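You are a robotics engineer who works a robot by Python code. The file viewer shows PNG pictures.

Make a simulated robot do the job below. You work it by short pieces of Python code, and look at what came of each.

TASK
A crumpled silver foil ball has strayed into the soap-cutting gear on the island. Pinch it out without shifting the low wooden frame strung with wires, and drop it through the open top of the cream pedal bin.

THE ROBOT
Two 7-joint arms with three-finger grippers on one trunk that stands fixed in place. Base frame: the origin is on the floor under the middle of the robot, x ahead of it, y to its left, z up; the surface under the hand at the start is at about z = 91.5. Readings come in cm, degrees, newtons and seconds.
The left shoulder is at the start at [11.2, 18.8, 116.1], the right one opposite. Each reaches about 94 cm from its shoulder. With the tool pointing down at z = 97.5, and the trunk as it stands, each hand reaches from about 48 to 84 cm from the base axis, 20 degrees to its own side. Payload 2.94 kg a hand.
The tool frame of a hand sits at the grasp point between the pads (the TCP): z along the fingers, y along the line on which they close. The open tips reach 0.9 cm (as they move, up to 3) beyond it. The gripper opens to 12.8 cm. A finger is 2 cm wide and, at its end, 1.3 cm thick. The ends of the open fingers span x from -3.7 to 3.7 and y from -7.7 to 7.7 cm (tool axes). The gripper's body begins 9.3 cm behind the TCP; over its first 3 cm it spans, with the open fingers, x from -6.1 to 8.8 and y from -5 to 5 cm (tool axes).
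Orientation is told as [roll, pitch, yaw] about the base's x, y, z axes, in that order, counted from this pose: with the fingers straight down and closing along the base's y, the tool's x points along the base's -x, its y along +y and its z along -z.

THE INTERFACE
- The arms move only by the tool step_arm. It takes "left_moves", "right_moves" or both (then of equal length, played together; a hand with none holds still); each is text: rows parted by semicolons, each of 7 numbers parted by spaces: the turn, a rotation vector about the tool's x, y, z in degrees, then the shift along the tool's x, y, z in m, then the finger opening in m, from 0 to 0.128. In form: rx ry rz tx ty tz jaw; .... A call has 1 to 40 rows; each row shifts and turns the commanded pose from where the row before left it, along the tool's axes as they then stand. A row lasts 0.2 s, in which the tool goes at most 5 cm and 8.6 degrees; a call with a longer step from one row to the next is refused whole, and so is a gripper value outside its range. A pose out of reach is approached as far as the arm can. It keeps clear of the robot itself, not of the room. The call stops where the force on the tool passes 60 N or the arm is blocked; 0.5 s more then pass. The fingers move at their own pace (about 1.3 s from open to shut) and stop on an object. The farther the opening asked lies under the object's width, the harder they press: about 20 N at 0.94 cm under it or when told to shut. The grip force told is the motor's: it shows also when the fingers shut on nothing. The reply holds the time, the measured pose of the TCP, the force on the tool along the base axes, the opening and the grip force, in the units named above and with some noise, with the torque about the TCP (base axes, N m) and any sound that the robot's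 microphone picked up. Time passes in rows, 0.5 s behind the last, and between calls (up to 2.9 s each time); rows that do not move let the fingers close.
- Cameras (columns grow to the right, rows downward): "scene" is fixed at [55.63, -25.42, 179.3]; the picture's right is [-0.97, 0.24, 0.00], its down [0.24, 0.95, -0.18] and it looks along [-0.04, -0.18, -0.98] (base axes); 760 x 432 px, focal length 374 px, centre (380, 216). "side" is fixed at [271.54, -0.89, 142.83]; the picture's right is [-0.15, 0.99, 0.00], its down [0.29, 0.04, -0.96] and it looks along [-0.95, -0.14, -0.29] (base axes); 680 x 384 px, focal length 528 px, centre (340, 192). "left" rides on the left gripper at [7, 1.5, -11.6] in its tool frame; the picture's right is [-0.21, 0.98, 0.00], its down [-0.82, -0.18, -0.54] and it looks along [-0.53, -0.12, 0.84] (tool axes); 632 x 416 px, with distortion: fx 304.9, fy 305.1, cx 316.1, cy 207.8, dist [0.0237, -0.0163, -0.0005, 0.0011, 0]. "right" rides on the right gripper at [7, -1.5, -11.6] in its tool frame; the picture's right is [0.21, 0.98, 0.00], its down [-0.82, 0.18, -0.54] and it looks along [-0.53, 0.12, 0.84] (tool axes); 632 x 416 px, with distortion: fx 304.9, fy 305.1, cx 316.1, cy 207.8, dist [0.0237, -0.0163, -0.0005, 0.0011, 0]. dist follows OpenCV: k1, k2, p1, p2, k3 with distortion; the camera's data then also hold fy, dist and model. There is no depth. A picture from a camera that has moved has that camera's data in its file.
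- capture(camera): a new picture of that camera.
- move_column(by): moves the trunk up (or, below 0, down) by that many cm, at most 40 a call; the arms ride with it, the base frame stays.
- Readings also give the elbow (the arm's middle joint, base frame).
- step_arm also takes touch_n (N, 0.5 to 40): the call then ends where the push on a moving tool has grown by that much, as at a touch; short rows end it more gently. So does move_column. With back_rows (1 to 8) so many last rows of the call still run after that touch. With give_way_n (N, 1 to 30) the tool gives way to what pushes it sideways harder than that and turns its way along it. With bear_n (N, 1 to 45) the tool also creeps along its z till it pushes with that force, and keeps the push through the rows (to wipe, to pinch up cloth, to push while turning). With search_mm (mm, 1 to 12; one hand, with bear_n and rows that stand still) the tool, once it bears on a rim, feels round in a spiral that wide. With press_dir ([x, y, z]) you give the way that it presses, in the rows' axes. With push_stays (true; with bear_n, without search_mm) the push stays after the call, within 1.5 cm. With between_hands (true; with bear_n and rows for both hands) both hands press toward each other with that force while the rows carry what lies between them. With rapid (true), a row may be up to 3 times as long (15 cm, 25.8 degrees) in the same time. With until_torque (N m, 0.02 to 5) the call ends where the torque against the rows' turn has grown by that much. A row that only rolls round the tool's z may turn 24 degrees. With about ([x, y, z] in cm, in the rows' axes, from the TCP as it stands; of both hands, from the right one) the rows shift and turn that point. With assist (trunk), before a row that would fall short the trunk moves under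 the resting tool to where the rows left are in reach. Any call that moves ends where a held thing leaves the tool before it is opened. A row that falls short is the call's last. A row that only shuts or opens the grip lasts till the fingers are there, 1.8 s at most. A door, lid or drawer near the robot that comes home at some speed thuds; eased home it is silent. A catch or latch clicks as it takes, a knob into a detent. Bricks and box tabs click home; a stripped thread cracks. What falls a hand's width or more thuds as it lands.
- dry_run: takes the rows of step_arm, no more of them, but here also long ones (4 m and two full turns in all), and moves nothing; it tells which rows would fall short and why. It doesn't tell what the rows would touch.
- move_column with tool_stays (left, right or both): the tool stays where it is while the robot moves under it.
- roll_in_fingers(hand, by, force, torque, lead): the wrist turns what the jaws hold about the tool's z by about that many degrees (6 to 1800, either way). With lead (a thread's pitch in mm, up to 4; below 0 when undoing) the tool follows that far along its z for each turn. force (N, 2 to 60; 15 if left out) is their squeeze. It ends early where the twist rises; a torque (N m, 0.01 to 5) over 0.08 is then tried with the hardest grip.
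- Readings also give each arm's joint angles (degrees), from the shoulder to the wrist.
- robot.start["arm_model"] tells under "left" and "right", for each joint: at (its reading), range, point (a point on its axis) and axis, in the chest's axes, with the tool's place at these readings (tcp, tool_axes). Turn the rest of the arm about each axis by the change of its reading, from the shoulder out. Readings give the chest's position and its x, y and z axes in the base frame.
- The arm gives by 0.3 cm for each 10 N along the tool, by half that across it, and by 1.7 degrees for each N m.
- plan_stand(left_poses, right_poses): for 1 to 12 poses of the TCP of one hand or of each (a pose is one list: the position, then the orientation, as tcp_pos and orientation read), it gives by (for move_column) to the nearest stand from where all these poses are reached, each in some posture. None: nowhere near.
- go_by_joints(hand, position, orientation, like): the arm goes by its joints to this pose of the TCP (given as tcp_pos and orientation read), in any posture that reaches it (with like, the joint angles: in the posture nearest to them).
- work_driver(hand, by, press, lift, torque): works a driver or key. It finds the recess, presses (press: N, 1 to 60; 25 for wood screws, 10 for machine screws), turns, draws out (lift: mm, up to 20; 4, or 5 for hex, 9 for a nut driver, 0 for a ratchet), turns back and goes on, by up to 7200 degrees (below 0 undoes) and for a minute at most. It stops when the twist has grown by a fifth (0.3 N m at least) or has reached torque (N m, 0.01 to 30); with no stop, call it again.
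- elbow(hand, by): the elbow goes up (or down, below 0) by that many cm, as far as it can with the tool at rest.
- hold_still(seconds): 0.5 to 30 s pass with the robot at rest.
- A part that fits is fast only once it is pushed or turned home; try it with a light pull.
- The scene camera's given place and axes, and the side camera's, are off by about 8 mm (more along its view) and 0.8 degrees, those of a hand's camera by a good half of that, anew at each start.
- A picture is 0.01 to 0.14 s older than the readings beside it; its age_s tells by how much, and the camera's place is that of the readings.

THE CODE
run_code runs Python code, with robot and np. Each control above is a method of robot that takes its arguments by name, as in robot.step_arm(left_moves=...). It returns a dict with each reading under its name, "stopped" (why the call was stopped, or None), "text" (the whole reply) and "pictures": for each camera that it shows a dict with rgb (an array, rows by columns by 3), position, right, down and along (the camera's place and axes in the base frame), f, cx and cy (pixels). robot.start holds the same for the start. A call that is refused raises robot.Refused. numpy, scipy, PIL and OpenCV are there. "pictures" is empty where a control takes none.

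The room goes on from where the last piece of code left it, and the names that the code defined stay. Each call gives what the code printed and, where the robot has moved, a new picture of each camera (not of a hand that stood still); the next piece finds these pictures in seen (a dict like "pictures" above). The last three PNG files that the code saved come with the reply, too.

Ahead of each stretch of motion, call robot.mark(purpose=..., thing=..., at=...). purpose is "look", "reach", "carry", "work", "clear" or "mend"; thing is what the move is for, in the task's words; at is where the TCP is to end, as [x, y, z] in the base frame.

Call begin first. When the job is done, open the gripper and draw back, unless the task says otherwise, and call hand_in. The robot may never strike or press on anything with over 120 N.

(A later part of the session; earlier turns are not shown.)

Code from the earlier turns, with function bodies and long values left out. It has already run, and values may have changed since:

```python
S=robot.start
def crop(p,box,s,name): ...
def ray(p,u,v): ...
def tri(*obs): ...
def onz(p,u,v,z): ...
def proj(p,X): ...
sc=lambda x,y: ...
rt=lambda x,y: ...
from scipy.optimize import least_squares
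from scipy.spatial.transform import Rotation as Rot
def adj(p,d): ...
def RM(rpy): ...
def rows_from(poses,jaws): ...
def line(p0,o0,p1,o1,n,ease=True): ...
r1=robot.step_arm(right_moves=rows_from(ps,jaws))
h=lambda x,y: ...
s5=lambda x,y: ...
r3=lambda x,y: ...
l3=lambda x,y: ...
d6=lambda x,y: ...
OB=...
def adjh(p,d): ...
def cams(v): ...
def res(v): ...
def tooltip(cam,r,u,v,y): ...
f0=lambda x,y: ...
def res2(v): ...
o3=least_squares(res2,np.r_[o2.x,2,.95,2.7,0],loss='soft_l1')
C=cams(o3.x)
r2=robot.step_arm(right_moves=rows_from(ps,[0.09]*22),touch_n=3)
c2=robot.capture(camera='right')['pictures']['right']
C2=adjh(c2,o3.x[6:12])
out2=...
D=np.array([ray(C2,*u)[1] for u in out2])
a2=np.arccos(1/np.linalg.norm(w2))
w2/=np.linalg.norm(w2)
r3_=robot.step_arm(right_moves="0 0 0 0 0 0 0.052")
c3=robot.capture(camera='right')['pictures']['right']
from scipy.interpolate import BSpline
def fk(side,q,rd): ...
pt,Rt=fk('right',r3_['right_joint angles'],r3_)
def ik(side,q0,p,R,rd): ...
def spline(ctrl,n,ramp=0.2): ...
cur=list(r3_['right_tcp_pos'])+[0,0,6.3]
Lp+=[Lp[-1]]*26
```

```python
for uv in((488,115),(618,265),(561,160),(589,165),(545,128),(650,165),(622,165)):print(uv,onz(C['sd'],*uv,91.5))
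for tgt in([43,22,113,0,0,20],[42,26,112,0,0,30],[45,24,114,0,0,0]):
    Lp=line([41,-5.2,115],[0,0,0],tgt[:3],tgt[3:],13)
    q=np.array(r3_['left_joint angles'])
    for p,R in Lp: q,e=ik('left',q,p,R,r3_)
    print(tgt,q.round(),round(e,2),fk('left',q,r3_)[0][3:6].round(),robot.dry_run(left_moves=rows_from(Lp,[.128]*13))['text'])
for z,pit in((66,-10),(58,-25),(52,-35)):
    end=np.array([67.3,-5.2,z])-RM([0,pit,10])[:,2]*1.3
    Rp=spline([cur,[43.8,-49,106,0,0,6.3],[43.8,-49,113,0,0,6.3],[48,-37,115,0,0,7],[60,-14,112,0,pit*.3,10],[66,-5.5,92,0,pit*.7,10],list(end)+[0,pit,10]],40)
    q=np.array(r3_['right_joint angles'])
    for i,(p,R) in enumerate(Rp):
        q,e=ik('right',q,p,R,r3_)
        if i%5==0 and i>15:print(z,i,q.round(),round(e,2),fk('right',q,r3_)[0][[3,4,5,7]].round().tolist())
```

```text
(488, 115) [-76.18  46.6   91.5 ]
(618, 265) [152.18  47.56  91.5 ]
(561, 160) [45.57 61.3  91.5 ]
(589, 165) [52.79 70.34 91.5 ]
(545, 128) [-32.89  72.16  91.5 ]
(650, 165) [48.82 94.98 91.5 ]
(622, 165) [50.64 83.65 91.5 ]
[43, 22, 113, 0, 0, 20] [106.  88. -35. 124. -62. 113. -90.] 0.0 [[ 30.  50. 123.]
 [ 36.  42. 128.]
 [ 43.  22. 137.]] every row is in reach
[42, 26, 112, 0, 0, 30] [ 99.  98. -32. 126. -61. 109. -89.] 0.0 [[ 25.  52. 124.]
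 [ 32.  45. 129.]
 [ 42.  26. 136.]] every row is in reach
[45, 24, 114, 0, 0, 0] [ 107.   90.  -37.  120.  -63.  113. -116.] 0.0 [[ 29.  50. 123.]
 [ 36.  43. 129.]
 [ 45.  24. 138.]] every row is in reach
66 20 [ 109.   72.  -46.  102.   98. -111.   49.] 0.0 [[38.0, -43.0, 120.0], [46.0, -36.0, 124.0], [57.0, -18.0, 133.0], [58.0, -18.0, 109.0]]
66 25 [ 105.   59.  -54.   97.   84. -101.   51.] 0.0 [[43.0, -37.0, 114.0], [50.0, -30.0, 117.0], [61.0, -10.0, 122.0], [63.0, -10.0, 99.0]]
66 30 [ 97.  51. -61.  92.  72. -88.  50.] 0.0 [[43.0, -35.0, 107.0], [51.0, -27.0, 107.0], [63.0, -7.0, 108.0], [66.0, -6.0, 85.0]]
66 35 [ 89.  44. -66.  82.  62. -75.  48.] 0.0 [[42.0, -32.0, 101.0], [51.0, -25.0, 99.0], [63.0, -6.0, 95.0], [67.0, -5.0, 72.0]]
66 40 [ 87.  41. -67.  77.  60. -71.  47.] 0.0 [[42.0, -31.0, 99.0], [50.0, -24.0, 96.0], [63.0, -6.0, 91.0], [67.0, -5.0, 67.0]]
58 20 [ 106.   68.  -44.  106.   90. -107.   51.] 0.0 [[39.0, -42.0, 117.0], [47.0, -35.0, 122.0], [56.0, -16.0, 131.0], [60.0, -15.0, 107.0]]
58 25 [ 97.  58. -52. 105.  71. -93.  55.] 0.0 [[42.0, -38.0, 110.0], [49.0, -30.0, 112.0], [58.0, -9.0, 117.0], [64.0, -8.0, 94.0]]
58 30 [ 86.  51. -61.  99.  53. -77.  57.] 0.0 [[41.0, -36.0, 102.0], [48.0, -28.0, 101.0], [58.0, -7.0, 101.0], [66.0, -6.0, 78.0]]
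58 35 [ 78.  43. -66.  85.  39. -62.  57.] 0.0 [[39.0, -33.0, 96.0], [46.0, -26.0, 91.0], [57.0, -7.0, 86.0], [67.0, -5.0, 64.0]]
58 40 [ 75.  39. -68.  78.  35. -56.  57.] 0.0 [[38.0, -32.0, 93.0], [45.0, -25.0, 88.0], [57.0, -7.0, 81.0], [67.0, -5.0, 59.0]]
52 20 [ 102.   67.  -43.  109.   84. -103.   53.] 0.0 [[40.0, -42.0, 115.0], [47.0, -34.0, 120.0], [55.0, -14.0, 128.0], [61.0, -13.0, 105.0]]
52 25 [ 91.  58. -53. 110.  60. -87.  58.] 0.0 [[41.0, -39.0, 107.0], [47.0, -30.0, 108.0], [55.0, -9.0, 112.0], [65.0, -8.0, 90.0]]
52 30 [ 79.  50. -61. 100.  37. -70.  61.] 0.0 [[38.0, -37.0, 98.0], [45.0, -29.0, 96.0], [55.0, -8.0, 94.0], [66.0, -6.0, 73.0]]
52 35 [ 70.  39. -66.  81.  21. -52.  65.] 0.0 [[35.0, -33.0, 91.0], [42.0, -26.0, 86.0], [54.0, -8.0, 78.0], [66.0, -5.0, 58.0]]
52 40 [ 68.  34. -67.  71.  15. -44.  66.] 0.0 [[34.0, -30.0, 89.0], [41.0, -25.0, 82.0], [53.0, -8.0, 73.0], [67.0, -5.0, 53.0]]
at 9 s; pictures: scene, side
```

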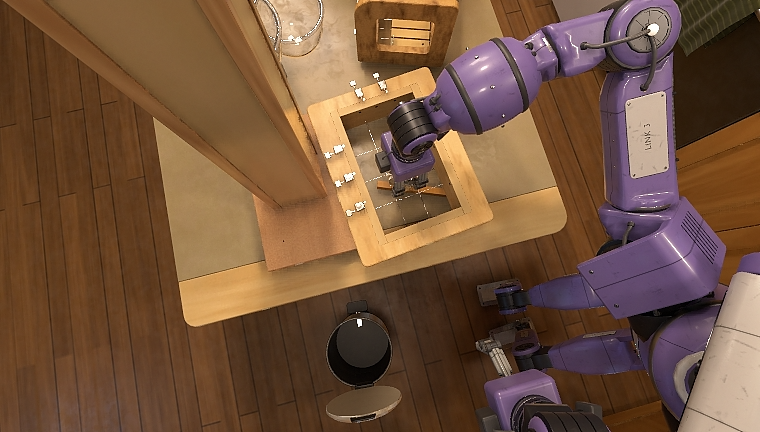

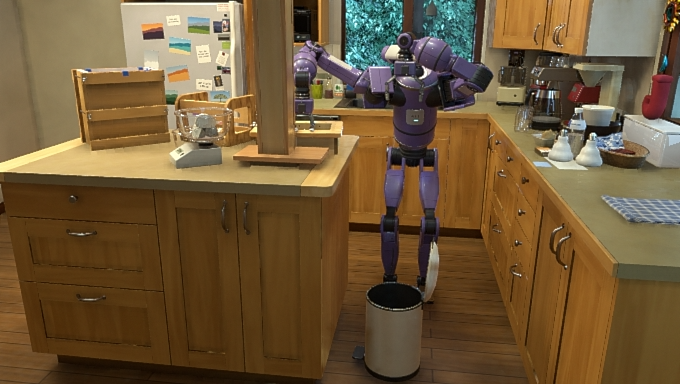

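```python
q=np.array(S['right_joint angles'])
for a,b in((S,r1),(r1,r2)):
    for p,R in line(a['right_tcp_pos'],a['right_orientation'],b['right_tcp_pos'],b['right_orientation'],10):q,e=ik('right',q,p,R,b)
    print(q.round(1),b['right_joint angles']);q=np.array(b['right_joint angles'])
def boxd(X,c,hs,yaw=0):
    Y=(X-c)@Rot.from_euler('z',yaw,degrees=True).as_matrix();d=np.abs(Y)-hs
    return np.linalg.norm(np.maximum(d,0),axis=1)+np.minimum(d.max(1),0)
def clear(pt):
    X=np.concatenate([np.linspace(pt[i],pt[i+1],8) for i in(1,2,3,4,5)])
    return [round(float(boxd(X,*b).min()-6.5),1) for b in((np.array([44.1,-51.1,96.6]),np.array([13.8,19.7,5.2]),6.1),(np.array([54,-87.3,45.75]),np.array([46,60,45.75]),0),(np.array([67.5,-56,140]),np.array([7.5,8,45]),0))]
for z,ori in((70,[0,0,10]),(65,[0,0,10]),(61,[0,0,10]),(59,[0,0,10]),(61,[0,0,40]),(61,[0,0,-20]),(65,[-12,0,10]),(62,[-12,0,10]),(70,[-12,8,10]),(75,[-12,8,10]),(80,[0,0,10])):
    end=np.array([67.3,-5.2,z])-RM(ori)[:,2]*1.3;ori=np.array(ori,float)
    Rp=spline([cur,[43.8,-49,106,0,0,6.3],[43.8,-49,113,0,0,6.3],[48,-37,115,0,0,7],[61,-13,112,*(ori*.6)],[*end[:2],95,*ori],[*end,*ori]],40)
    q=np.array(r3_['right_joint angles']);cl=[]
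    for i,(p,R) in enumerate(Rp):
        q,e=ik('right',q,p,R,r3_);cl.append(clear(fk('right',q,r3_)[0]))
    print(z,ori,q.round(),round(e,2),fk('right',q,r3_)[0][3].round(),np.min(cl,0),cl[-1])
```

```text
[ 65.7 132.5 -37.8 104.5 124.7 -83.4  -0.3] [71.7, 129.8, -40.2, 104.8, 121.8, -86.7, 1.9]
[ 68.1 126.8 -51.4 110.3 116.  -70.7   2.8] [67.6, 126.8, -51.0, 110.3, 116.2, -70.6, 2.9]
70 [ 0.  0. 10.] [ 94.  39. -68.  69.  73. -79.  40.] 0.0 [ 44. -29. 102.] [-3.9  2.7  8.4] [-3.8, 2.7, 18.5]
65 [ 0.  0. 10.] [-65. 146.  73. 100.  91. -51.  46.] 21.23 [ 36. -42. 119.] [-0.9  2.   8.4] [-0.9, 2.0, 13.8]
61 [ 0.  0. 10.] [ 89.  32. -71.  56.  70. -71.  35.] 0.0 [ 43. -25.  98.] [-4.  -0.3  8.4] [-0.4, -0.3, 21.6]
59 [ 0.  0. 10.] [ 88.  30. -71.  52.  70. -69.  33.] 0.0 [ 43. -24.  97.] [-4.1 -0.3  8.4] [0.7, -0.3, 22.6]
61 [ 0.  0. 40.] [ 89.  32. -70.  56.  70. -71.   5.] 0.0 [ 43. -25.  98.] [-4.  -0.3  8.4] [-0.4, -0.3, 21.6]
61 [  0.   0. -20.] [ 89.  32. -71.  56.  70. -71.  65.] 0.0 [ 43. -25.  98.] [-4.  -0.2  8.4] [-0.4, -0.2, 21.6]
65 [-12.   0.  10.] [-65. 146.  75. 104.  80. -60.  54.] 24.07 [ 36. -42. 119.] [0.4 3.  8.4] [0.4, 3.0, 14.5]
62 [-12.   0.  10.] [ 94.  28. -79.  55.  66. -76.  43.] 0.0 [ 44. -22. 100.] [-0.2  3.4  8.4] [2.9, 3.4, 24.1]
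70 [-12.   8.  10.] [102.  30. -80.  54.  78. -86.  38.] 0.0 [ 46. -21. 105.] [3.2 7.8 8.4] [3.7, 7.8, 23.6]
75 [-12.   8.  10.] [105.  33. -79.  60.  79. -91.  40.] 0.0 [ 47. -23. 107.] [3.3 9.7 8.4] [3.3, 9.7, 22.0]
80 [ 0.  0. 10.] [ 99.  44. -65.  77.  77. -88.  44.] 0.0 [ 45. -30. 107.] [-1.2  8.4  8.4] [-1.2, 8.4, 16.6]
at 9 s; pictures: none, as the robot has not moved
```

```python
def jac(side,q,rd):
    p0,R_=fk(side,q,rd);J=[]
    for i in range(7):
        d=np.zeros(7);d[i]=.01;p,R=fk(side,q+d,rd);J.append(np.r_[p[-1]-p0[-1],np.degrees(Rot.from_matrix(R@R_.T).as_rotvec())]/.01)
    return np.array(J).T
def ik(side,q,p,R,rd):
    q=np.array(q,float)
    for _ in range(12):
        pt,Rt=fk(side,q,rd);e=np.r_[p-pt[-1],np.degrees(Rot.from_matrix(R@Rt.T).as_rotvec())]
        if np.linalg.norm(e)<.01:break
        J=jac(side,q,rd);q=q+J.T@np.linalg.solve(J@J.T+1e-3*np.eye(6),e)
    return q,np.linalg.norm(e)
mid=[58,-17,110,0,0,15]
Rp1=spline([cur,[43.8,-49,106,0,0,6.3],[43.8,-49,113,0,0,6.3],[48,-37,114,0,0,9],mid],24)
qm=np.array(r3_['right_joint angles'])
for p,R in Rp1:qm,e=ik('right',qm,p,R,r3_)
print(qm.round(),clear(fk('right',qm,r3_)[0]))
cands={}
for z,ori in((60,[0,0,15]),(57,[0,0,15]),(54,[0,-12,15]),(50,[0,-22,15])):
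    end=np.array([67.3,-5.2,z])-RM(ori)[:,2]*1.3
    q=qm.copy()
    for p,R in line(mid[:3],mid[3:],end,ori,20):q,e=ik('right',q,p,R,r3_)
    for k in range(9):
        path=[fk('right',qm+(q-qm)*a,r3_)[0] for a in np.linspace(0,1,15)]
        if k%2==0:print(z,k,q.round(),round(e,2),path[-1][3].round(),np.min([clear(x) for x in path],0),clear(path[-1]),path[7][-1].round())
        cands[z,k]=(q.copy(),end,ori)
        n=np.linalg.svd(jac('right',q,r3_))[2][-1];n*=-np.sign(n[2]);q,e=ik('right',q+12*n,end,RM(ori),r3_)
```

```text
[ 103.   62.  -32.   99.   92. -124.   45.] [6.6, 16.7, 12.0]
60 0 [ 83.  28. -55.  54.  57. -77.  25.] 0.01 [ 41. -24.  95.] [-5.2 -2.1 12. ] [0.9, -2.1, 23.4] [68. -9. 87.]
60 2 [ 89.  31. -72.  54.  71. -69.  29.] 0.0 [ 43. -25.  98.] [-4.2 -0.2 12. ] [0.2, -0.2, 22.0] [67. -7. 86.]
60 4 [ 96.  33. -88.  54.  84. -62.  31.] 0.0 [ 45. -24. 101.] [-2.3  2.2 12. ] [0.5, 2.2, 21.7] [65. -6. 85.]
60 6 [ 103.   32. -105.   54.   98.  -54.   31.] 0.0 [ 46. -23. 105.] [ 0.1  4.8 12. ] [2.3, 4.8, 22.4] [63. -4. 84.]
60 8 [ 109.   29. -120.   54.  113.  -47.   28.] 0.0 [ 47. -20. 107.] [ 2.   7.6 12. ] [5.3, 7.7, 24.0] [61. -1. 83.]
57 0 [ 82.  25. -56.  47.  57. -73.  23.] 0.0 [ 41. -22.  94.] [-5.1 -1.4 12. ] [2.7, -1.1, 24.9] [69. -8. 86.]
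57 2 [ 88.  28. -72.  48.  71. -66.  26.] 0.0 [ 42. -23.  97.] [-4.   0.1 12. ] [2.0, 0.1, 23.6] [67. -7. 85.]
57 4 [ 94.  29. -89.  48.  85. -59.  28.] 0.0 [ 44. -22.  99.] [-2.6  2.  12. ] [2.3, 2.0, 23.4] [65. -5. 83.]
57 6 [ 100.   28. -105.   48.  100.  -52.   27.] 0.0 [ 45. -21. 102.] [-0.7  4.2 12. ] [3.6, 4.4, 24.0] [63. -3. 82.]
57 8 [ 106.   26. -121.   48.  116.  -46.   25.] 0.0 [ 46. -19. 104.] [ 0.9  6.3 12. ] [5.8, 6.8, 25.5] [60. -1. 81.]
54 0 [ 75.  29. -56.  59.  46. -62.  31.] 0.01 [ 38. -26.  91.] [-7.2 -5.8 12. ] [-0.7, -5.3, 24.5] [69. -9. 84.]
54 2 [ 82.  32. -73.  59.  57. -55.  37.] 0.0 [ 40. -27.  94.] [-6.5 -4.3 12. ] [-1.6, -4.3, 22.1] [68. -8. 83.]
54 4 [ 90.  34. -90.  59.  68. -47.  42.] 0.0 [ 43. -26.  98.] [-4.9 -1.8 12. ] [-1.2, -1.8, 21.3] [67. -6. 82.]
54 6 [  98.   32. -107.   59.   80.  -38.   46.] 0.0 [ 45. -24. 101.] [-2.3  1.2 12. ] [0.5, 1.2, 21.8] [65. -4. 80.]
54 8 [ 105.   29. -123.   59.   93.  -30.   47.] 0.01 [ 46. -21. 104.] [ 0.1  4.3 12. ] [3.4, 4.4, 23.6] [63. -1. 79.]
50 0 [ 69.  28. -56.  59.  35. -49.  36.] 0.01 [ 35. -27.  88.] [-7.5 -7.3 11.9] [-0.2, -6.1, 26.6] [71. -9. 81.]
50 2 [ 76.  32. -74.  59.  43. -43.  46.] 0.0 [ 38. -28.  91.] [-7.1 -6.6 12. ] [-2.1, -6.6, 23.6] [70. -9. 80.]
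50 4 [ 84.  33. -91.  59.  50. -36.  56.] 0.0 [ 41. -27.  95.] [-6.4 -4.2 12. ] [-1.6, -4.2, 22.0] [70. -8. 79.]
50 6 [  93.   31. -109.   59.   56.  -29.   66.] 0.0 [ 43. -25.  98.] [-3.9 -1.1 12. ] [0.2, -1.1, 22.3] [69. -6. 77.]
50 8 [ 100.   27. -126.   59.   61.  -21.   78.] 0.0 [ 45. -21. 101.] [-1.4  2.3 12. ] [3.2, 2.5, 24.1] [67. -4. 75.]
at 9 s; pictures: none, as the robot has not moved
```

```python
def ikl(q,p,R):
    q,e=ik('right',q,p,R,r3_)
    for _ in range(30):
        if q[5]>-110:break
        n=np.linalg.svd(jac('right',q,r3_))[2][-1];n*=np.sign(n[5]);q,e=ik('right',q+1.5*n,p,R,r3_)
    return q,e
ends={}
for z in(58,62):
  ori=[0,0,15];end=np.array([67.3,-5.2,z+1.3]);q,e=ik('right',cands[60,8][0],end,RM(ori),r3_)
  for k in range(8,11):
    ends[z,k]=q.copy();print(z,k,q.round(),fk('right',q,r3_)[0][3].round(),clear(fk('right',q,r3_)[0]))
    n=np.linalg.svd(jac('right',q,r3_))[2][-1];n*=-np.sign(n[2]);q,e=ik('right',q+12*n,end,RM(ori),r3_)
for mid in([46,-32,113,0,0,8],[50,-26,112,0,0,10],[54,-21,111,0,0,12],[58,-17,110,0,0,15],[64,-9,110,0,0,15]):
    Rp1=spline([cur,[43.8,-49,106,0,0,6.3],[43.8,-49,113,0,0,6.3],[46,-40,114,0,0,8],mid],24)
    qm=np.array(r3_['right_joint angles'])
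    for p,R in Rp1:qm,e=ikl(qm,p,R)
    print(mid,qm.round(),fk('right',qm,r3_)[0][3].round())
    for key in((58,8),(58,10),(62,10)):
        path=[fk('right',qm+(ends[key]-qm)*a,r3_)[0] for a in np.linspace(0,1,13)]
        print('  ',key,np.min([clear(x) for x in path],0),[path[i][-1].round().tolist() for i in(2,4,6,9)])
```

```text
58 8 [ 107.   27. -120.   50.  114.  -47.   26.] [ 46. -20. 105.] [5.3, 6.8, 24.9]
58 9 [ 109.   25. -127.   50.  122.  -44.   24.] [ 47. -18. 106.] [6.7, 8.2, 25.9]
58 10 [ 111.   23. -134.   50.  131.  -41.   21.] [ 47. -17. 107.] [8.2, 9.3, 27.0]
62 8 [ 112.   31. -120.   58.  113.  -47.   30.] [ 47. -21. 109.] [5.5, 8.5, 23.3]
62 9 [ 115.   29. -128.   58.  121.  -44.   27.] [ 47. -20. 110.] [7.1, 9.7, 24.5]
62 10 [ 117.   27. -134.   58.  130.  -41.   24.] [ 48. -18. 111.] [8.7, 10.8, 25.8]
[46, -32, 113, 0, 0, 8] [  96.  102.  -33.  115.  114. -110.   38.] [ 22. -53. 124.]
   (58, 8) [-3.5  2.8  7.4] [[53.0, -26.0, 105.0], [58.0, -20.0, 95.0], [61.0, -14.0, 84.0], [63.0, -8.0, 69.0]]
   (58, 10) [-2.7  3.2  7.9] [[52.0, -25.0, 104.0], [56.0, -17.0, 94.0], [58.0, -11.0, 83.0], [60.0, -7.0, 67.0]]
   (62, 10) [-0.5  6.   8.5] [[52.0, -25.0, 105.0], [56.0, -17.0, 95.0], [58.0, -10.0, 85.0], [60.0, -6.0, 71.0]]
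[50, -26, 112, 0, 0, 10] [ 109.   90.  -46.  112.  111. -110.   44.] [ 29. -50. 123.]
   (58, 8) [-0.5  5.2  9.5] [[55.0, -20.0, 104.0], [59.0, -14.0, 94.0], [61.0, -10.0, 84.0], [63.0, -7.0, 69.0]]
   (58, 10) [0.6 6.1 9.9] [[54.0, -19.0, 103.0], [57.0, -12.0, 93.0], [59.0, -8.0, 83.0], [61.0, -5.0, 68.0]]
   (62, 10) [ 2.7  8.6 10.3] [[54.0, -19.0, 104.0], [57.0, -12.0, 95.0], [58.0, -7.0, 85.0], [61.0, -5.0, 71.0]]
[54, -21, 111, 0, 0, 12] [ 114.   80.  -51.  107.  106. -110.   46.] [ 35. -46. 123.]
   (58, 8) [ 1.2  6.2 10.8] [[58.0, -15.0, 103.0], [61.0, -10.0, 93.0], [62.0, -7.0, 83.0], [64.0, -5.0, 69.0]]
   (58, 10) [ 2.5  7.6 11. ] [[57.0, -14.0, 102.0], [59.0, -9.0, 92.0], [59.0, -5.0, 82.0], [61.0, -4.0, 68.0]]
   (62, 10) [ 4.3  9.8 11.2] [[57.0, -14.0, 103.0], [58.0, -8.0, 93.0], [59.0, -5.0, 84.0], [61.0, -4.0, 71.0]]
[58, -17, 110, 0, 0, 15] [ 116.   71.  -54.  100.  102. -110.   43.] [ 39. -42. 122.]
   (58, 8) [ 2.3  6.7 11.7] [[61.0, -12.0, 101.0], [62.0, -8.0, 92.0], [63.0, -5.0, 82.0], [65.0, -4.0, 69.0]]
   (58, 10) [ 3.8  8.4 11.9] [[60.0, -11.0, 100.0], [60.0, -6.0, 90.0], [61.0, -3.0, 81.0], [62.0, -3.0, 68.0]]
   (62, 10) [ 5.6 10.5 11.9] [[60.0, -11.0, 101.0], [60.0, -6.0, 92.0], [60.0, -3.0, 83.0], [62.0, -3.0, 71.0]]
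[64, -9, 110, 0, 0, 15] [ 122.   57.  -60.   84.   97. -109.   42.] [ 44. -34. 123.]
   (58, 8) [ 4.6  6.8 14.6] [[66.0, -5.0, 101.0], [66.0, -3.0, 91.0], [67.0, -2.0, 82.0], [67.0, -3.0, 69.0]]
   (58, 10) [ 6.7  9.3 14.6] [[65.0, -5.0, 100.0], [65.0, -2.0, 90.0], [64.0, -1.0, 81.0], [65.0, -2.0, 68.0]]
   (62, 10) [ 8.1 10.8 14.6] [[65.0, -4.0, 101.0], [64.0, -1.0, 92.0], [64.0, -0.0, 83.0], [65.0, -1.0, 72.0]]
at 9 s; pictures: none, as the robot has not moved
```

```python
up=[43.8,-49.0,112.5]
robot.mark(purpose="carry",thing="crumpled silver foil ball",at=up)
n=11
Rp=line(r3_['right_tcp_pos'],[0,0,6.3],up,[0,0,6.3],n)
Lp=line(r3_['left_tcp_pos'],[0,0,0],[42.5,18,114.5],[0,0,12],n)
rr,lr=rows_from(Rp,[.052]*n),rows_from(Lp,[.128]*n)
t=robot.dry_run(right_moves=rr,left_moves=lr)['text'];print(t)
if t=='every row is in reach':
    r4=robot.step_arm(right_moves=rr,left_moves=lr);print(r4['text'])
```

```text
every row is in reach
clock: 11.2
left_tcp_pos: [42.43, 18.2, 114.5]
left_orientation: [-0.2, 0.1, 12.0]
left_ft_force: [0.3, 0.1, -0.7]
left_ft_torque: [-0.01, 0.0, 0.03]
left_width: 12.79
left_finger_force: 0.1
left_joint angles: [124.3, 86.7, -52.9, 124.1, -58.1, 107.5, -94.2]
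left_elbow: [30.74, 47.75, 126.72]
right_tcp_pos: [43.71, -48.88, 112.49]
right_orientation: [0.1, -0.1, 6.2]
right_ft_force: [0.7, 0.6, 0.2]
right_ft_torque: [0.0, -0.02, -0.02]
right_width: 5.94
right_finger_force: 11.9
right_joint angles: [71.1, 129.1, -35.9, 100.6, 122.3, -91.7, 0.9]
right_elbow: [10.15, -50.63, 133.37]
left joints allow a turn about the tool's z of: [80.0, -20.0]
right joints allow a turn about the tool's z of: [180.0, -20.0]
trunk travel left (down, up): [-35.9, 18.8]
chest position: [6.43, 0.11, 115.26]
chest axes: [[0.8523, -0.0001, -0.523], [0.0, 1.0, -0.0002], [0.523, 0.0002, 0.8523]]
at 11 s; pictures: scene, right, left, side
```

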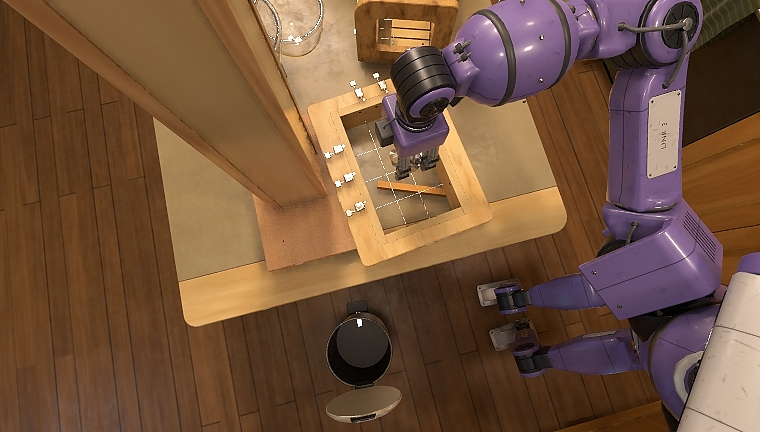

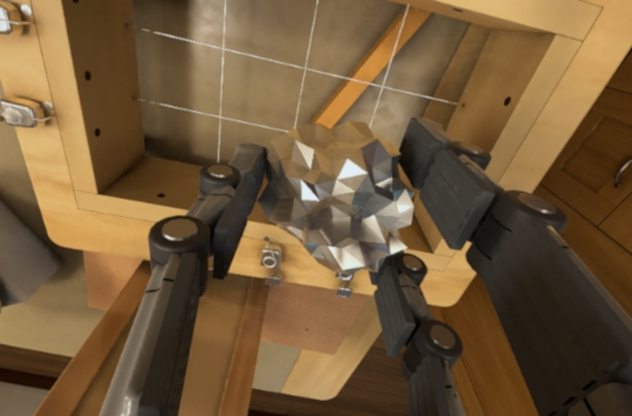

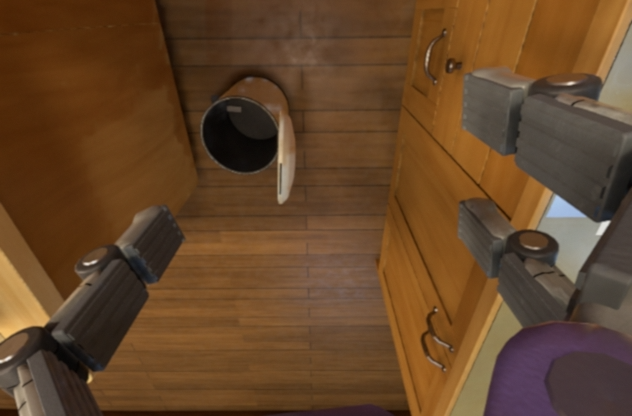

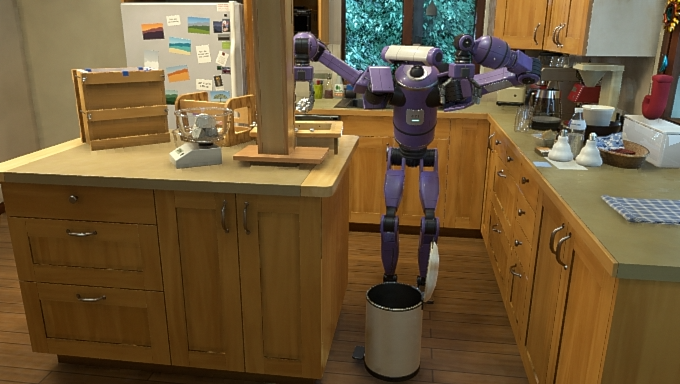

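```python
mid=[65.5,-7.5,112,0,0,15]
robot.mark(purpose="carry",thing="crumpled silver foil ball",at=[67.3,-5.2,60])
n=17
Rp=spline([list(r4['right_tcp_pos'])+[0,0,6.3],[50,-26,113.5,0,0,10],mid],n,0.3)
rr=rows_from(Rp,[.052]*n)
t=robot.dry_run(right_moves=rr)['text'];print(t)
if t=='every row is in reach':
    r5=robot.step_arm(right_moves=rr);print(r5['text'])
```

```text
right hand would fall short: row 11, 12, 13, 14, 15, 16, 17 (row 11: the arm would meet the robot's body; short by 3.3 cm and 1.0 degrees; the last pose is in reach with the trunk moved by 15.0 cm; with assist the robot looks for a place from which the rows are in reach)
at 11 s; pictures: scene, side
```

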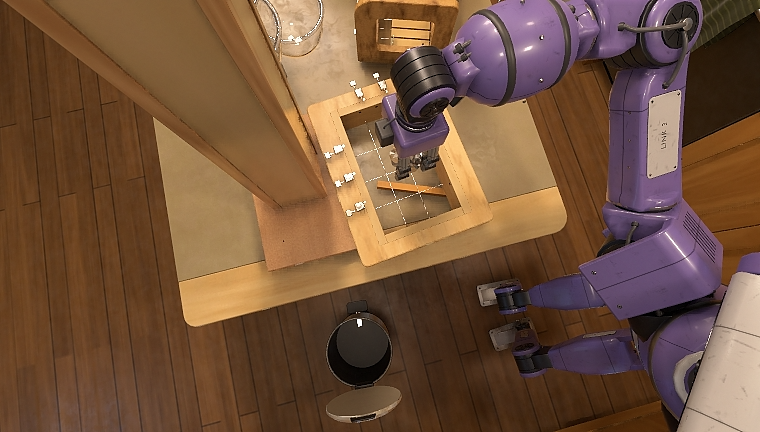

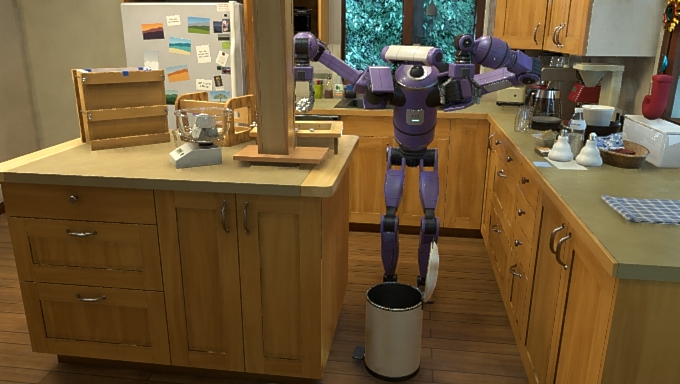

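```python
st=list(r4['right_tcp_pos'])+[0,0,6.3]
def trial(ctrl,n=20):
    Rp=spline([st]+ctrl,n,0.25);q=np.array(r4['right_joint angles']);qs=[]
    for p,R in Rp:q,e=ik('right',q,p,R,r4);qs.append(q)
    print(ctrl[-1],'min j6',np.min(np.array(qs)[:,5]).round(),q.round(),fk('right',q,r4)[0][3].round(),np.min([clear(fk('right',x,r4)[0]) for x in qs],0))
    print('    ',robot.dry_run(right_moves=rows_from(Rp,[.052]*n))['text'][-190:])
    return Rp
for ctrl in([[50,-24,112,0,0,10],[65.5,-7.5,100,0,0,15]],[[50,-24,112,0,0,10],[65.5,-7.5,92,0,0,15]],
 [[50,-26,113,0,0,30],[65.5,-7.5,110,0,0,50]],[[50,-26,113,0,0,-10],[65.5,-7.5,110,0,0,-30]],
 [[50,-24,112,0,0,30],[65.5,-7.5,100,0,0,50]],
 [[50,-26,113,0,-15,15],[65.5,-7.5,110,0,-15,30]],[[50,-24,112,0,-15,15],[65.5,-7.5,100,0,0,30]]):
    trial(ctrl)
```

```text
[65.5, -7.5, 100, 0, 0, 15] min j6 -121.0 [ 104.   47.  -43.   84.   78. -113.   40.] [ 45. -31. 111.] [ 2.8 13.1  9. ]
     d meet the robot's body; short by 1.1 cm and 0.0 degrees; the last pose is in reach with the trunk moved by 10.0 cm; with assist the robot looks for a place from which the rows are in reach)
[65.5, -7.5, 92, 0, 0, 15] min j6 -118.0 [  97.   46.  -45.   86.   73. -107.   40.] [ 44. -32. 107.] [-1.4  8.9  9. ]
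     ld meet the robot's body; short by 3.5 cm and 1.0 degrees; the last pose is in reach with the trunk moved by 5.0 cm; with assist the robot looks for a place from which the rows are in reach)
[65.5, -7.5, 110, 0, 0, 50] min j6 -126.0 [ 113.   46.  -41.   78.   82. -121.    5.] [ 46. -29. 117.] [ 6.8 16.8  8.9]
     d meet the robot's body; short by 3.0 cm and 3.0 degrees; the last pose is in reach with the trunk moved by 15.0 cm; with assist the robot looks for a place from which the rows are in reach)
[65.5, -7.5, 110, 0, 0, -30] min j6 -124.0 [ 114.   47.  -42.   78.   83. -120.   85.] [ 46. -30. 117.] [ 7.3 17.   8.9]
     d meet the robot's body; short by 3.1 cm and 3.0 degrees; the last pose is in reach with the trunk moved by 15.0 cm; with assist the robot looks for a place from which the rows are in reach)
[65.5, -7.5, 100, 0, 0, 50] min j6 -122.0 [ 103.   47.  -43.   84.   78. -114.    5.] [ 45. -31. 111.] [ 2.6 12.9  9. ]
     d meet the robot's body; short by 1.9 cm and 2.0 degrees; the last pose is in reach with the trunk moved by 10.0 cm; with assist the robot looks for a place from which the rows are in reach)
[65.5, -7.5, 110, 0, -15, 30] min j6 -114.0 [ 107.   53.  -36.   93.   79. -110.   29.] [ 44. -34. 115.] [ 6.3 16.5  9.7]
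     d meet the robot's body; short by 3.2 cm and 2.0 degrees; the last pose is in reach with the trunk moved by 10.0 cm; with assist the robot looks for a place from which the rows are in reach)
[65.5, -7.5, 100, 0, 0, 30] min j6 -115.0 [ 104.   47.  -44.   84.   79. -113.   26.] [ 45. -32. 111.] [ 3.1 13.4  9.7]
     d meet the robot's body; short by 1.8 cm and 1.0 degrees; the last pose is in reach with the trunk moved by 10.0 cm; with assist the robot looks for a place from which the rows are in reach)
at 11 s; pictures: scene, side
```

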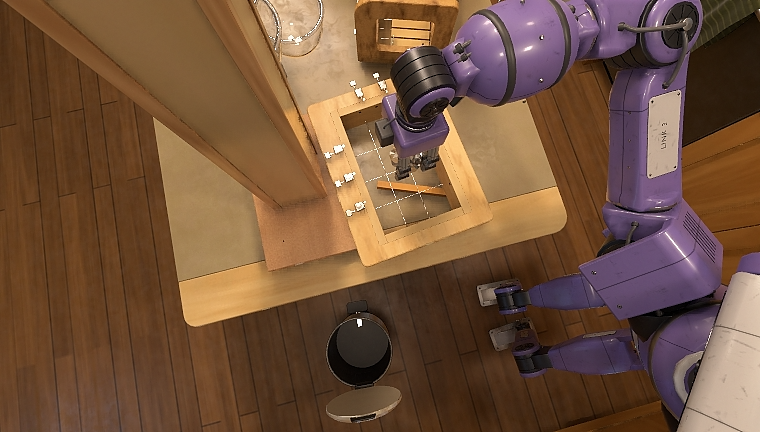

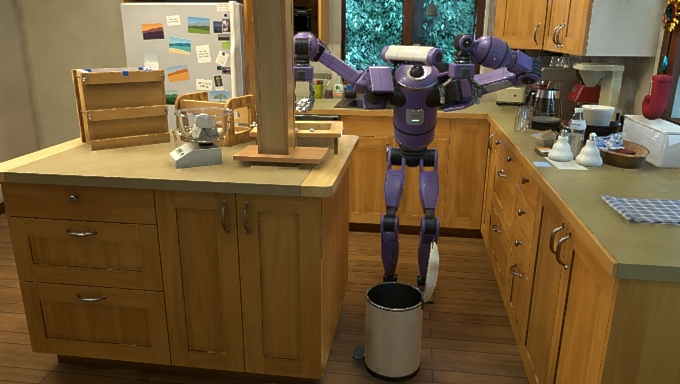

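```python
import re
def trial(ctrl,n=36):
    Rp=spline([st]+ctrl,n,0.1);q=np.array(r4['right_joint angles']);qs=[]
    for p,R in Rp:q,e=ik('right',q,p,R,r4);qs.append(q)
    t=robot.dry_run(right_moves=rows_from(Rp,[.052]*n))['text']
    m=re.search(r'\(row (\d+): ([^;]*);',t)
    if m:
        i=int(m[1]);print(ctrl,'row',i,m[2],Rp[i][0].round(),qs[i].round(),fk('right',qs[i],r4)[0][3].round(),t.split(';')[2][:60])
    else:print(ctrl,t,q.round(),fk('right',q,r4)[0][3].round(),np.min([clear(fk('right',x,r4)[0]) for x in qs],0))
    return Rp
for ctrl in([[50,-24,112,0,0,10],[65.5,-7.5,92,0,0,15]],
 [[50,-26,113,0,0,30],[65.5,-7.5,110,0,0,50]],[[50,-26,113,0,0,-10],[65.5,-7.5,110,0,0,-30]],
 [[50,-26,113,0,-15,15],[65.5,-7.5,110,0,-15,30]],[[50,-26,113,0,-30,25],[65.5,-7.5,110,0,-35,40]],
 [[43.7,-10,112,0,0,6]],[[75,-49,112,0,0,6]],[[43.7,-49,135,0,0,6]]):
    trial(ctrl)
for p in([65.5,-7.5,92,0,0,15],[65.5,-7.5,80,0,0,15],[67.3,-5.2,70,0,0,15],[67.3,-5.2,64,0,0,15],[67.3,-5.2,60,0,0,15]):print(p,robot.plan_stand(right_poses=[p])['text'])
```

```text
[[50, -24, 112, 0, 0, 10], [65.5, -7.5, 92, 0, 0, 15]] row 21 the arm would meet the robot's body [ 55. -21. 104.] [  92.   70.  -29.  109.   93. -117.   47.] [ 37. -45. 113.]  the last pose is in reach with the trunk moved by 5.0 cm
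[[50, -26, 113, 0, 0, 30], [65.5, -7.5, 110, 0, 0, 50]] row 23 the arm would meet the robot's body [ 56. -21. 112.] [ 102.   67.  -29.  102.   96. -125.   23.] [ 39. -42. 116.]  the last pose is in reach with the trunk moved by 15.0 cm
[[50, -26, 113, 0, 0, -10], [65.5, -7.5, 110, 0, 0, -30]] row 23 the arm would meet the robot's body [ 56. -21. 112.] [ 102.   68.  -30.  102.   97. -124.   76.] [ 39. -43. 116.]  the last pose is in reach with the trunk moved by 15.0 cm
[[50, -26, 113, 0, -15, 15], [65.5, -7.5, 110, 0, -15, 30]] row 27 the arm would meet the robot's body [ 59. -16. 111.] [ 101.   67.  -30.  107.   88. -112.   37.] [ 39. -42. 115.]  the last pose is in reach with the trunk moved by 10.0 cm
[[50, -26, 113, 0, -30, 25], [65.5, -7.5, 110, 0, -35, 40]] row 32 the arm would meet the robot's body [ 63. -10. 110.] [ 96.  69. -31. 112.  82. -87.  24.] [ 38. -44. 114.]  another posture of the arm reaches the last pose
[[43.7, -10, 112, 0, 0, 6]] every row is in reach [ 16. 155.  35. 116. 147. -69.  44.] [ 21. -33. 145.] [17.5 17.2  9.8]
[[75, -49, 112, 0, 0, 6]] row 18 the arm would meet the robot's body [ 59. -49. 112.] [  93.   85.  -24.   71.   82. -122.    2.] [ 30. -50. 119.]  no clear posture reaches the last pose from here
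[[43.7, -49, 135, 0, 0, 6]] every row is in reach [  35.  139.   10.   60.  130. -119.  -12.] [ 16. -44. 141.] [18.7 17.2  9.8]
[65.5, -7.5, 92, 0, 0, 15] by: 10.0
[65.5, -7.5, 80, 0, 0, 15] by: 10.0
[67.3, -5.2, 70, 0, 0, 15] by: 0.0
[67.3, -5.2, 64, 0, 0, 15] by: 0.0
[67.3, -5.2, 60, 0, 0, 15] by: -10.0
at 11 s; pictures: scene, side
```

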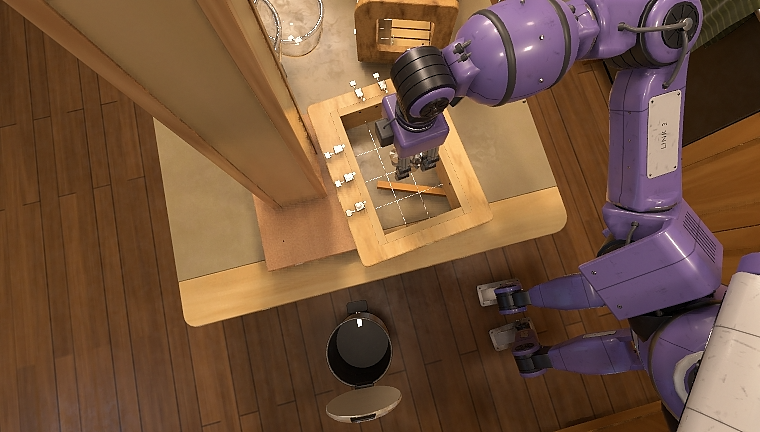

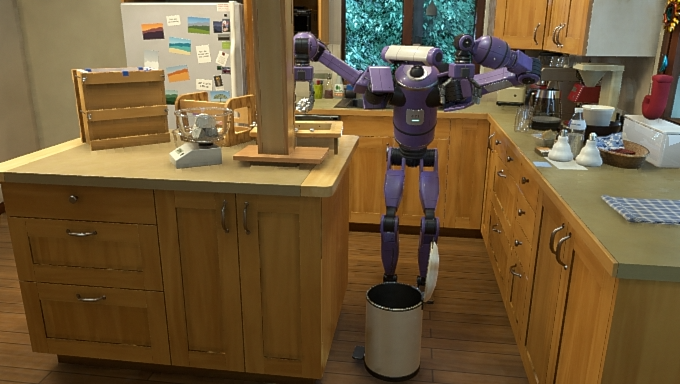

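```python
q4=np.array(r4['right_joint angles'])
def jtrial(qs_,n=30):
    qs_=np.array([q4]+qs_,float);L=np.r_[0,np.cumsum(np.linalg.norm(np.diff(qs_,axis=0),axis=1))]
    Q=np.stack([np.interp(np.linspace(0,L[-1],n+1),L,qs_[:,i]) for i in range(7)],1)
    Rp=[(lambda a:(a[0][-1],Rot.from_matrix(a[1]).as_matrix()))(fk('right',x,r4)) for x in Q];q=q4.copy();qs=[]
    for p,R in Rp:q,e=ik('right',q,p,R,r4);qs.append(q)
    t=robot.dry_run(right_moves=rows_from(Rp,[.052]*n))['text']
    m=re.search(r'\(row (\d+): ([^;]*);',t)
    if m:
        i=int(m[1]);print(qs_[-1],'row',i,m[2],Rp[i][0].round(),qs[i].round(),t.split(';')[2][:60])
    else:print(qs_[-1],t,q.round(),Rp[-1][0].round())
for j,v in((0,140),(1,30),(2,-110),(3,40),(4,30)):
    x=q4.copy();x[j]=v;jtrial([x])
for ctrl in([[50,-28,110,0,0,0],[79,-28.7,97.5,0,0,0]],[[43.7,-20,112,0,0,6],[43.7,-8,112,0,0,6],[66,-5,100,0,0,6]],[[43.7,-20,112,0,0,6],[43.7,-8,110,0,0,6],[48,-5,80,0,0,6],[67,-5,64,0,0,6]]):trial(ctrl)
for p in([60,-22,97.5,0,0,0],[70,-25,97.5,0,0,0],[50,-18,97.5,0,0,0]):print(p,robot.plan_stand(right_poses=[p])['text'],robot.plan_stand(left_poses=[[p[0],-p[1]]+p[2:]])['text'])
```

```text
[140.  129.1 -35.9 100.6 122.3 -91.7   0.9] row 14 the arm would meet the robot's body [ 45. -44. 129.] [ 89. 137. -32. 100. 131. -84.  -5.]  another posture of the arm reaches the last pose
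[ 71.1  30.  -35.9 100.6 122.3 -91.7   0.9] every row is in reach [ 77.  37. -46. 101. 130. -84.  -5.] [36. 11. 94.]
[  71.1  129.1 -110.   100.6  122.3  -91.7    0.9] every row is in reach [ 45. 128. -93. 101. 130. -85.  -4.] [  2. -57.  92.]
[ 71.1 129.1 -35.9  40.  122.3 -91.7   0.9] every row is in reach [ 72. 129. -35.  40. 121. -92.   1.] [ 38. -78. 130.]
[ 71.1 129.1 -35.9 100.6  30.  -91.7   0.9] every row is in reach [ 48. 144. -32.  99.  44. -80.  16.] [ 46. -73. 137.]
[[50, -28, 110, 0, 0, 0], [79, -28.7, 97.5, 0, 0, 0]] row 19 the arm would meet the robot's body [ 59. -32. 106.] [  89.   77.  -26.   95.   89. -118.   37.] [ 34. -48. 114.]  no clear posture reaches the last pose from here
[[43.7, -20, 112, 0, 0, 6], [43.7, -8, 112, 0, 0, 6], [66, -5, 100, 0, 0, 6]] row 23 the arm would meet the robot's body [ 50. -12. 109.] [  7. 156.  34. 109. 143. -67.  38.] [ 25. -33. 144.]  the last pose is in reach with the trunk moved by 10.0 cm
[[43.7, -20, 112, 0, 0, 6], [43.7, -8, 110, 0, 0, 6], [48, -5, 80, 0, 0, 6], [67, -5, 64, 0, 0, 6]] row 17 the arm would meet the robot's body [ 45. -10. 103.] [  8. 158.  32. 122. 140. -56.  46.] [ 25. -32. 144.]  another posture of the arm reaches the last pose
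[60, -22, 97.5, 0, 0, 0] by: 0.0 by: 0.0
[70, -25, 97.5, 0, 0, 0] by: 10.0 by: 0.0
[50, -18, 97.5, 0, 0, 0] by: -10.0 by: 0.0
at 11 s; pictures: scene, side
```

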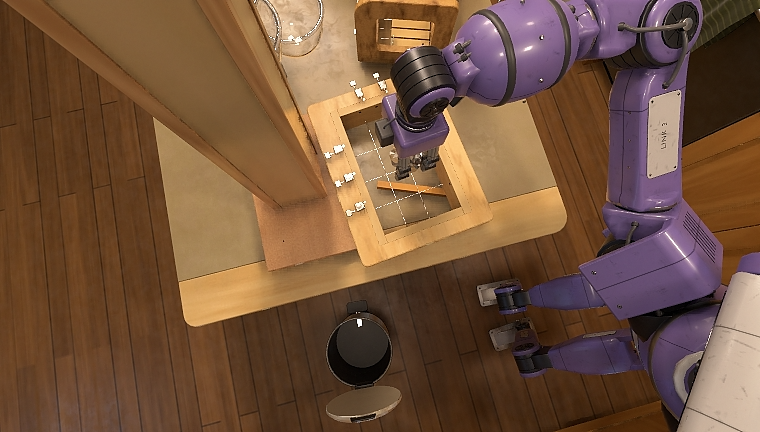

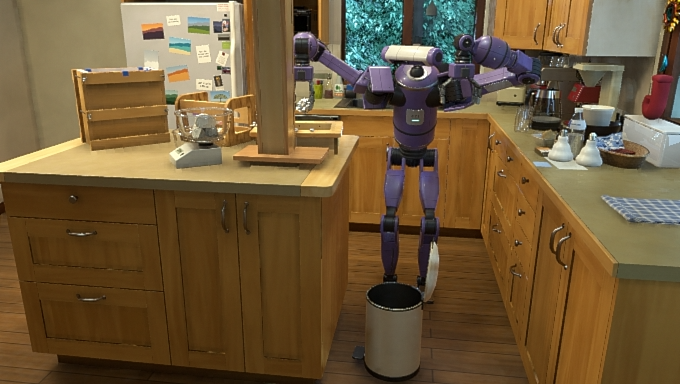

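```python
def poseq(x):
    a=fk('right',np.array(x,float),r4);return (a[0][-1],Rot.from_matrix(a[1]).as_matrix())
for j2 in(100,70,40):
    a=np.array([75,j2,-36,42,100,-50,0.]);b=a.copy();b[0]=120
    Q=list(np.linspace(q4,a,11))+list(np.linspace(a,b,31))[1:]
    Rp=[poseq(x) for x in Q];q=q4.copy();qs=[]
    for p,R in Rp:q,e=ik('right',q,p,R,r4);qs.append(q)
    t=robot.dry_run(right_moves=rows_from(Rp,[.052]*40))['text'];m=re.search(r'\(row (\d+): ([^;]*);',t)
    print(t)
    if m:i=int(m[1]);print(Q[i],qs[i].round())
q=np.array(r3_['right_joint angles'])
for p,R in line(r3_['right_tcp_pos'],r3_['right_orientation'],r4['right_tcp_pos'],r4['right_orientation'],10):q,e=ik('right',q,p,R,r4)
print(q.round(1),q4)
crop(seen['side'],(280,10,560,170),5,'a.png')
```

```text
right hand would fall short: row 18, 19, 20, 21, 22, 23, 24, 25, 26, 27, 28, 29, 30, 31, 32, 33, 34, 35, 36, 37, 38, 39, 40 (row 18: the arm would meet the robot's body; short by 1.1 cm and 1.0 degrees; another posture of the arm reaches the last pose; with assist the robot looks for a place from which the rows are in reach)
[ 87. 100. -36.  42. 100. -50.   0.] [ 85.  99. -32.  42.  98. -51.   0.]
right hand would fall short: row 13, 14, 15, 16, 17, 18, 19, 20, 21, 22, 23, 24, 25, 26, 27, 28, 29, 30, 31, 32, 33, 34, 35, 36, 37, 38, 39, 40 (row 13: the arm would meet the robot's body; short by 1.0 cm and 1.0 degrees; the last pose is in reach with the trunk moved by 15.0 cm; with assist the robot looks for a place from which the rows are in reach)
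[ 79.5  70.  -36.   42.  100.  -50.    0. ] [ 80.  70. -37.  42. 101. -50.  -0.]
right hand would fall short: row 13, 14, 15, 16, 17, 18, 19, 20, 21, 22, 23, 24, 25, 26, 27, 28, 29, 30, 31, 32, 33, 34, 35, 36, 37, 38, 39, 40 (row 13: the arm would meet the robot's body; short by 2.2 cm and 1.0 degrees; no clear posture reaches the last pose from here; with assist the robot looks for a place from which the rows are in reach)
[ 79.5  40.  -36.   42.  100.  -50.    0. ] [ 81.  41. -41.  42. 105. -48.  -0.]
[ 71.2 129.3 -36.2 100.7 122.4 -91.6   0.7] [ 71.1 129.1 -35.9 100.6 122.3 -91.7   0.9]
at 11 s; pictures: scene, side, a.png
```

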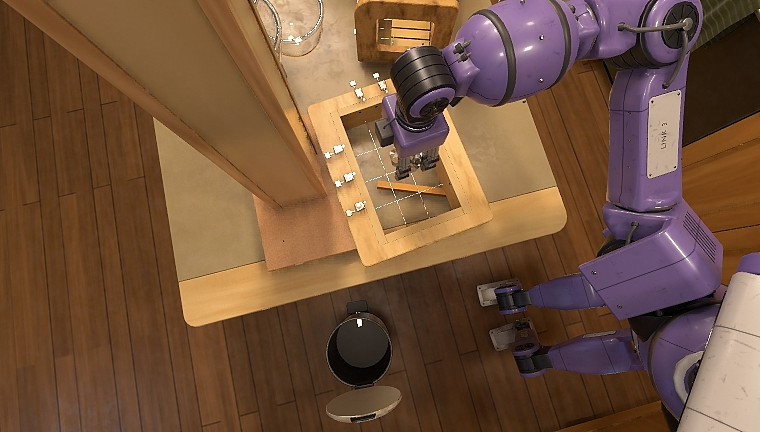

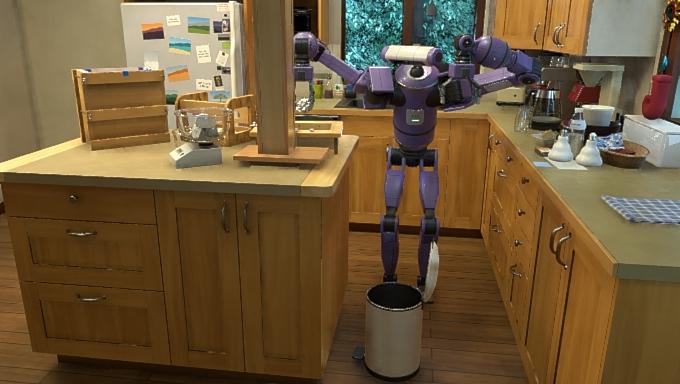

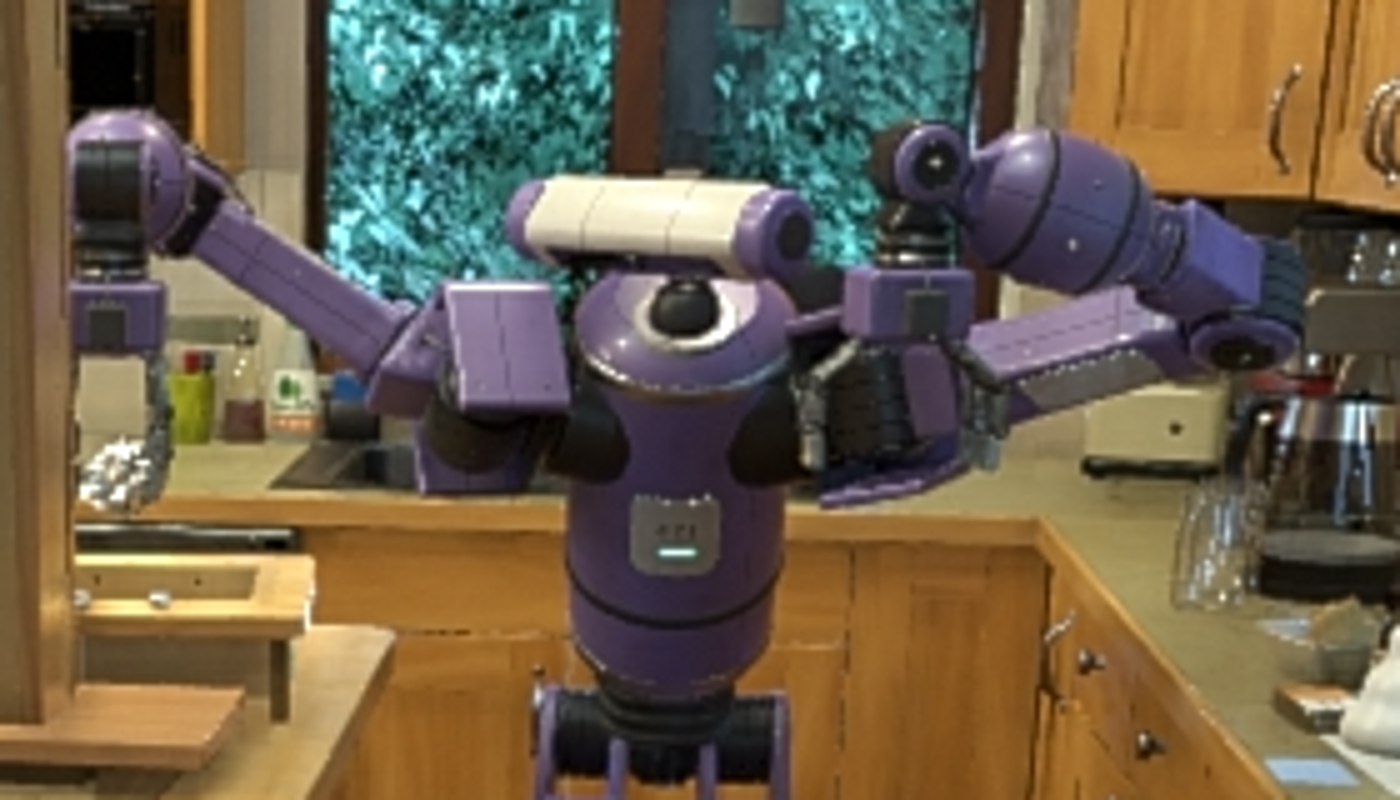

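```python
def chest(by):
    th=np.radians(31.5*np.sqrt((18.8-by)/18.8))
    return {'chest position':np.array([6.4*th/np.radians(31.5),0.1,115.3+by]),'chest axes':[[np.cos(th),0,-np.sin(th)],[0,1,0],[np.sin(th),0,np.cos(th)]]}
def ikc(q,p,R,rd,lim=76):
    q,e=ik('right',q,p,R,rd)
    for _ in range(60):
        if q[0]<lim:break
        n=np.linalg.svd(jac('right',q,rd))[2][-1];n*=-np.sign(n[0]);q,e=ik('right',q+1.5*n,p,R,rd)
    return q,e
def sim(Rp,q,rd,verbose=False):
    Q=[];cl=[];E=0
    for p,R in Rp:
        q,e=ikc(q,p,R,rd);Q.append(q);pt=fk('right',q,rd)[0];cl.append(clear(pt));E=max(E,e)
        if verbose:print(p.round(),q.round(),pt[3].round(),cl[-1])
    Q=np.array(Q);return f'end {q.round()} elbow {pt[3].round()} maxj1 {Q[:,0].max():.0f} minj6 {Q[:,5].min():.0f} err {E:.2f} clear {np.min(cl,0)} {cl[-1]}'
for by in(8,12,16):
    q=q4.copy()
    for b in np.linspace(0,by,8):q,e=ik('right',q,np.array(st[:3]),RM(st[3:]),chest(b))
    print(by,q.round())
    for z,pit in((80,-10),(75,-10),(70,-20),(64,-30)):
        ori=np.array([0,pit,15.]);end=np.array([67,-5.2,z])-RM(ori)[:,2]*1.3
        Rp=spline([st,[52,-26,113,0,pit*.5,10],[68,-5.5,104,*ori],[*end,*ori]],24)
        print('  ',z,pit,sim(Rp,q,chest(by)))
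```

```text
8 [ 65. 122. -44. 105. 116. -83.   4.]
   80 -10 end [ 70.  31. -40.  79.  46. -89.  31.] elbow [ 38. -29. 102.] maxj1 76 minj6 -114 err 0.01 clear [-3.4  4.1  8.7] [-3.3, 4.1, 21.8]
   75 -10 end [ 69.  30. -44.  73.  46. -82.  30.] elbow [ 37. -28. 101.] maxj1 76 minj6 -112 err 0.01 clear [-3.8  2.6  8.7] [-2.8, 2.6, 22.3]
   70 -20 end [ 66.  34. -54.  76.  41. -65.  38.] elbow [ 36. -31. 100.] maxj1 76 minj6 -99 err 0.01 clear [-6.4 -0.4  9.1] [-5.2, -0.4, 21.7]
   64 -30 end [ 62.  34. -61.  73.  28. -49.  48.] elbow [ 33. -31.  98.] maxj1 75 minj6 -89 err 0.01 clear [-7.3 -4.   9.4] [-5.3, -4.0, 23.0]
12 [ 60. 116. -47. 106. 111. -80.   6.]
   80 -10 end [ 71.  33. -55.  71.  54. -77.  33.] elbow [ 38. -29. 109.] maxj1 76 minj6 -99 err 0.01 clear [1.3 9.2 8.7] [1.3, 9.2, 21.2]
   75 -10 end [ 70.  30. -58.  64.  53. -70.  31.] elbow [ 38. -28. 108.] maxj1 76 minj6 -97 err 0.01 clear [0.8 7.  8.7] [0.8, 7.0, 22.3]
   70 -20 end [ 66.  31. -65.  67.  46. -55.  40.] elbow [ 36. -29. 106.] maxj1 76 minj6 -89 err 0.01 clear [-1.6  3.6  9.1] [-1.6, 3.6, 22.4]
   64 -30 end [ 60.  28. -67.  61.  30. -40.  48.] elbow [ 33. -28. 102.] maxj1 73 minj6 -82 err 0.01 clear [-4.  -0.7  9.4] [-2.4, -0.7, 24.4]
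16 [ 56. 109. -52. 105. 106. -78.   8.]
   80 -10 end [ 69.  29. -68.  61.  62. -66.  32.] elbow [ 38. -27. 115.] maxj1 75 minj6 -89 err 0.01 clear [ 6.3 13.5  8.7] [6.3, 13.5, 22.4]
   75 -10 end [ 67.  24. -68.  51.  61. -60.  28.] elbow [ 37. -24. 113.] maxj1 74 minj6 -89 err 0.01 clear [ 5.7 11.1  8.7] [5.7, 11.1, 24.2]
   70 -20 end [ 61.  24. -70.  52.  50. -47.  35.] elbow [ 35. -25. 109.] maxj1 70 minj6 -83 err 0.01 clear [2.5 6.7 9.1] [3.1, 6.7, 24.8]
   64 -30 end [ 56.  19. -71.  42.  36. -30.  42.] elbow [ 32. -23. 106.] maxj1 67 minj6 -78 err 0.01 clear [-0.2  3.4  9.4] [3.5, 3.4, 27.5]
at 11 s; pictures: none, as the robot has not moved
```

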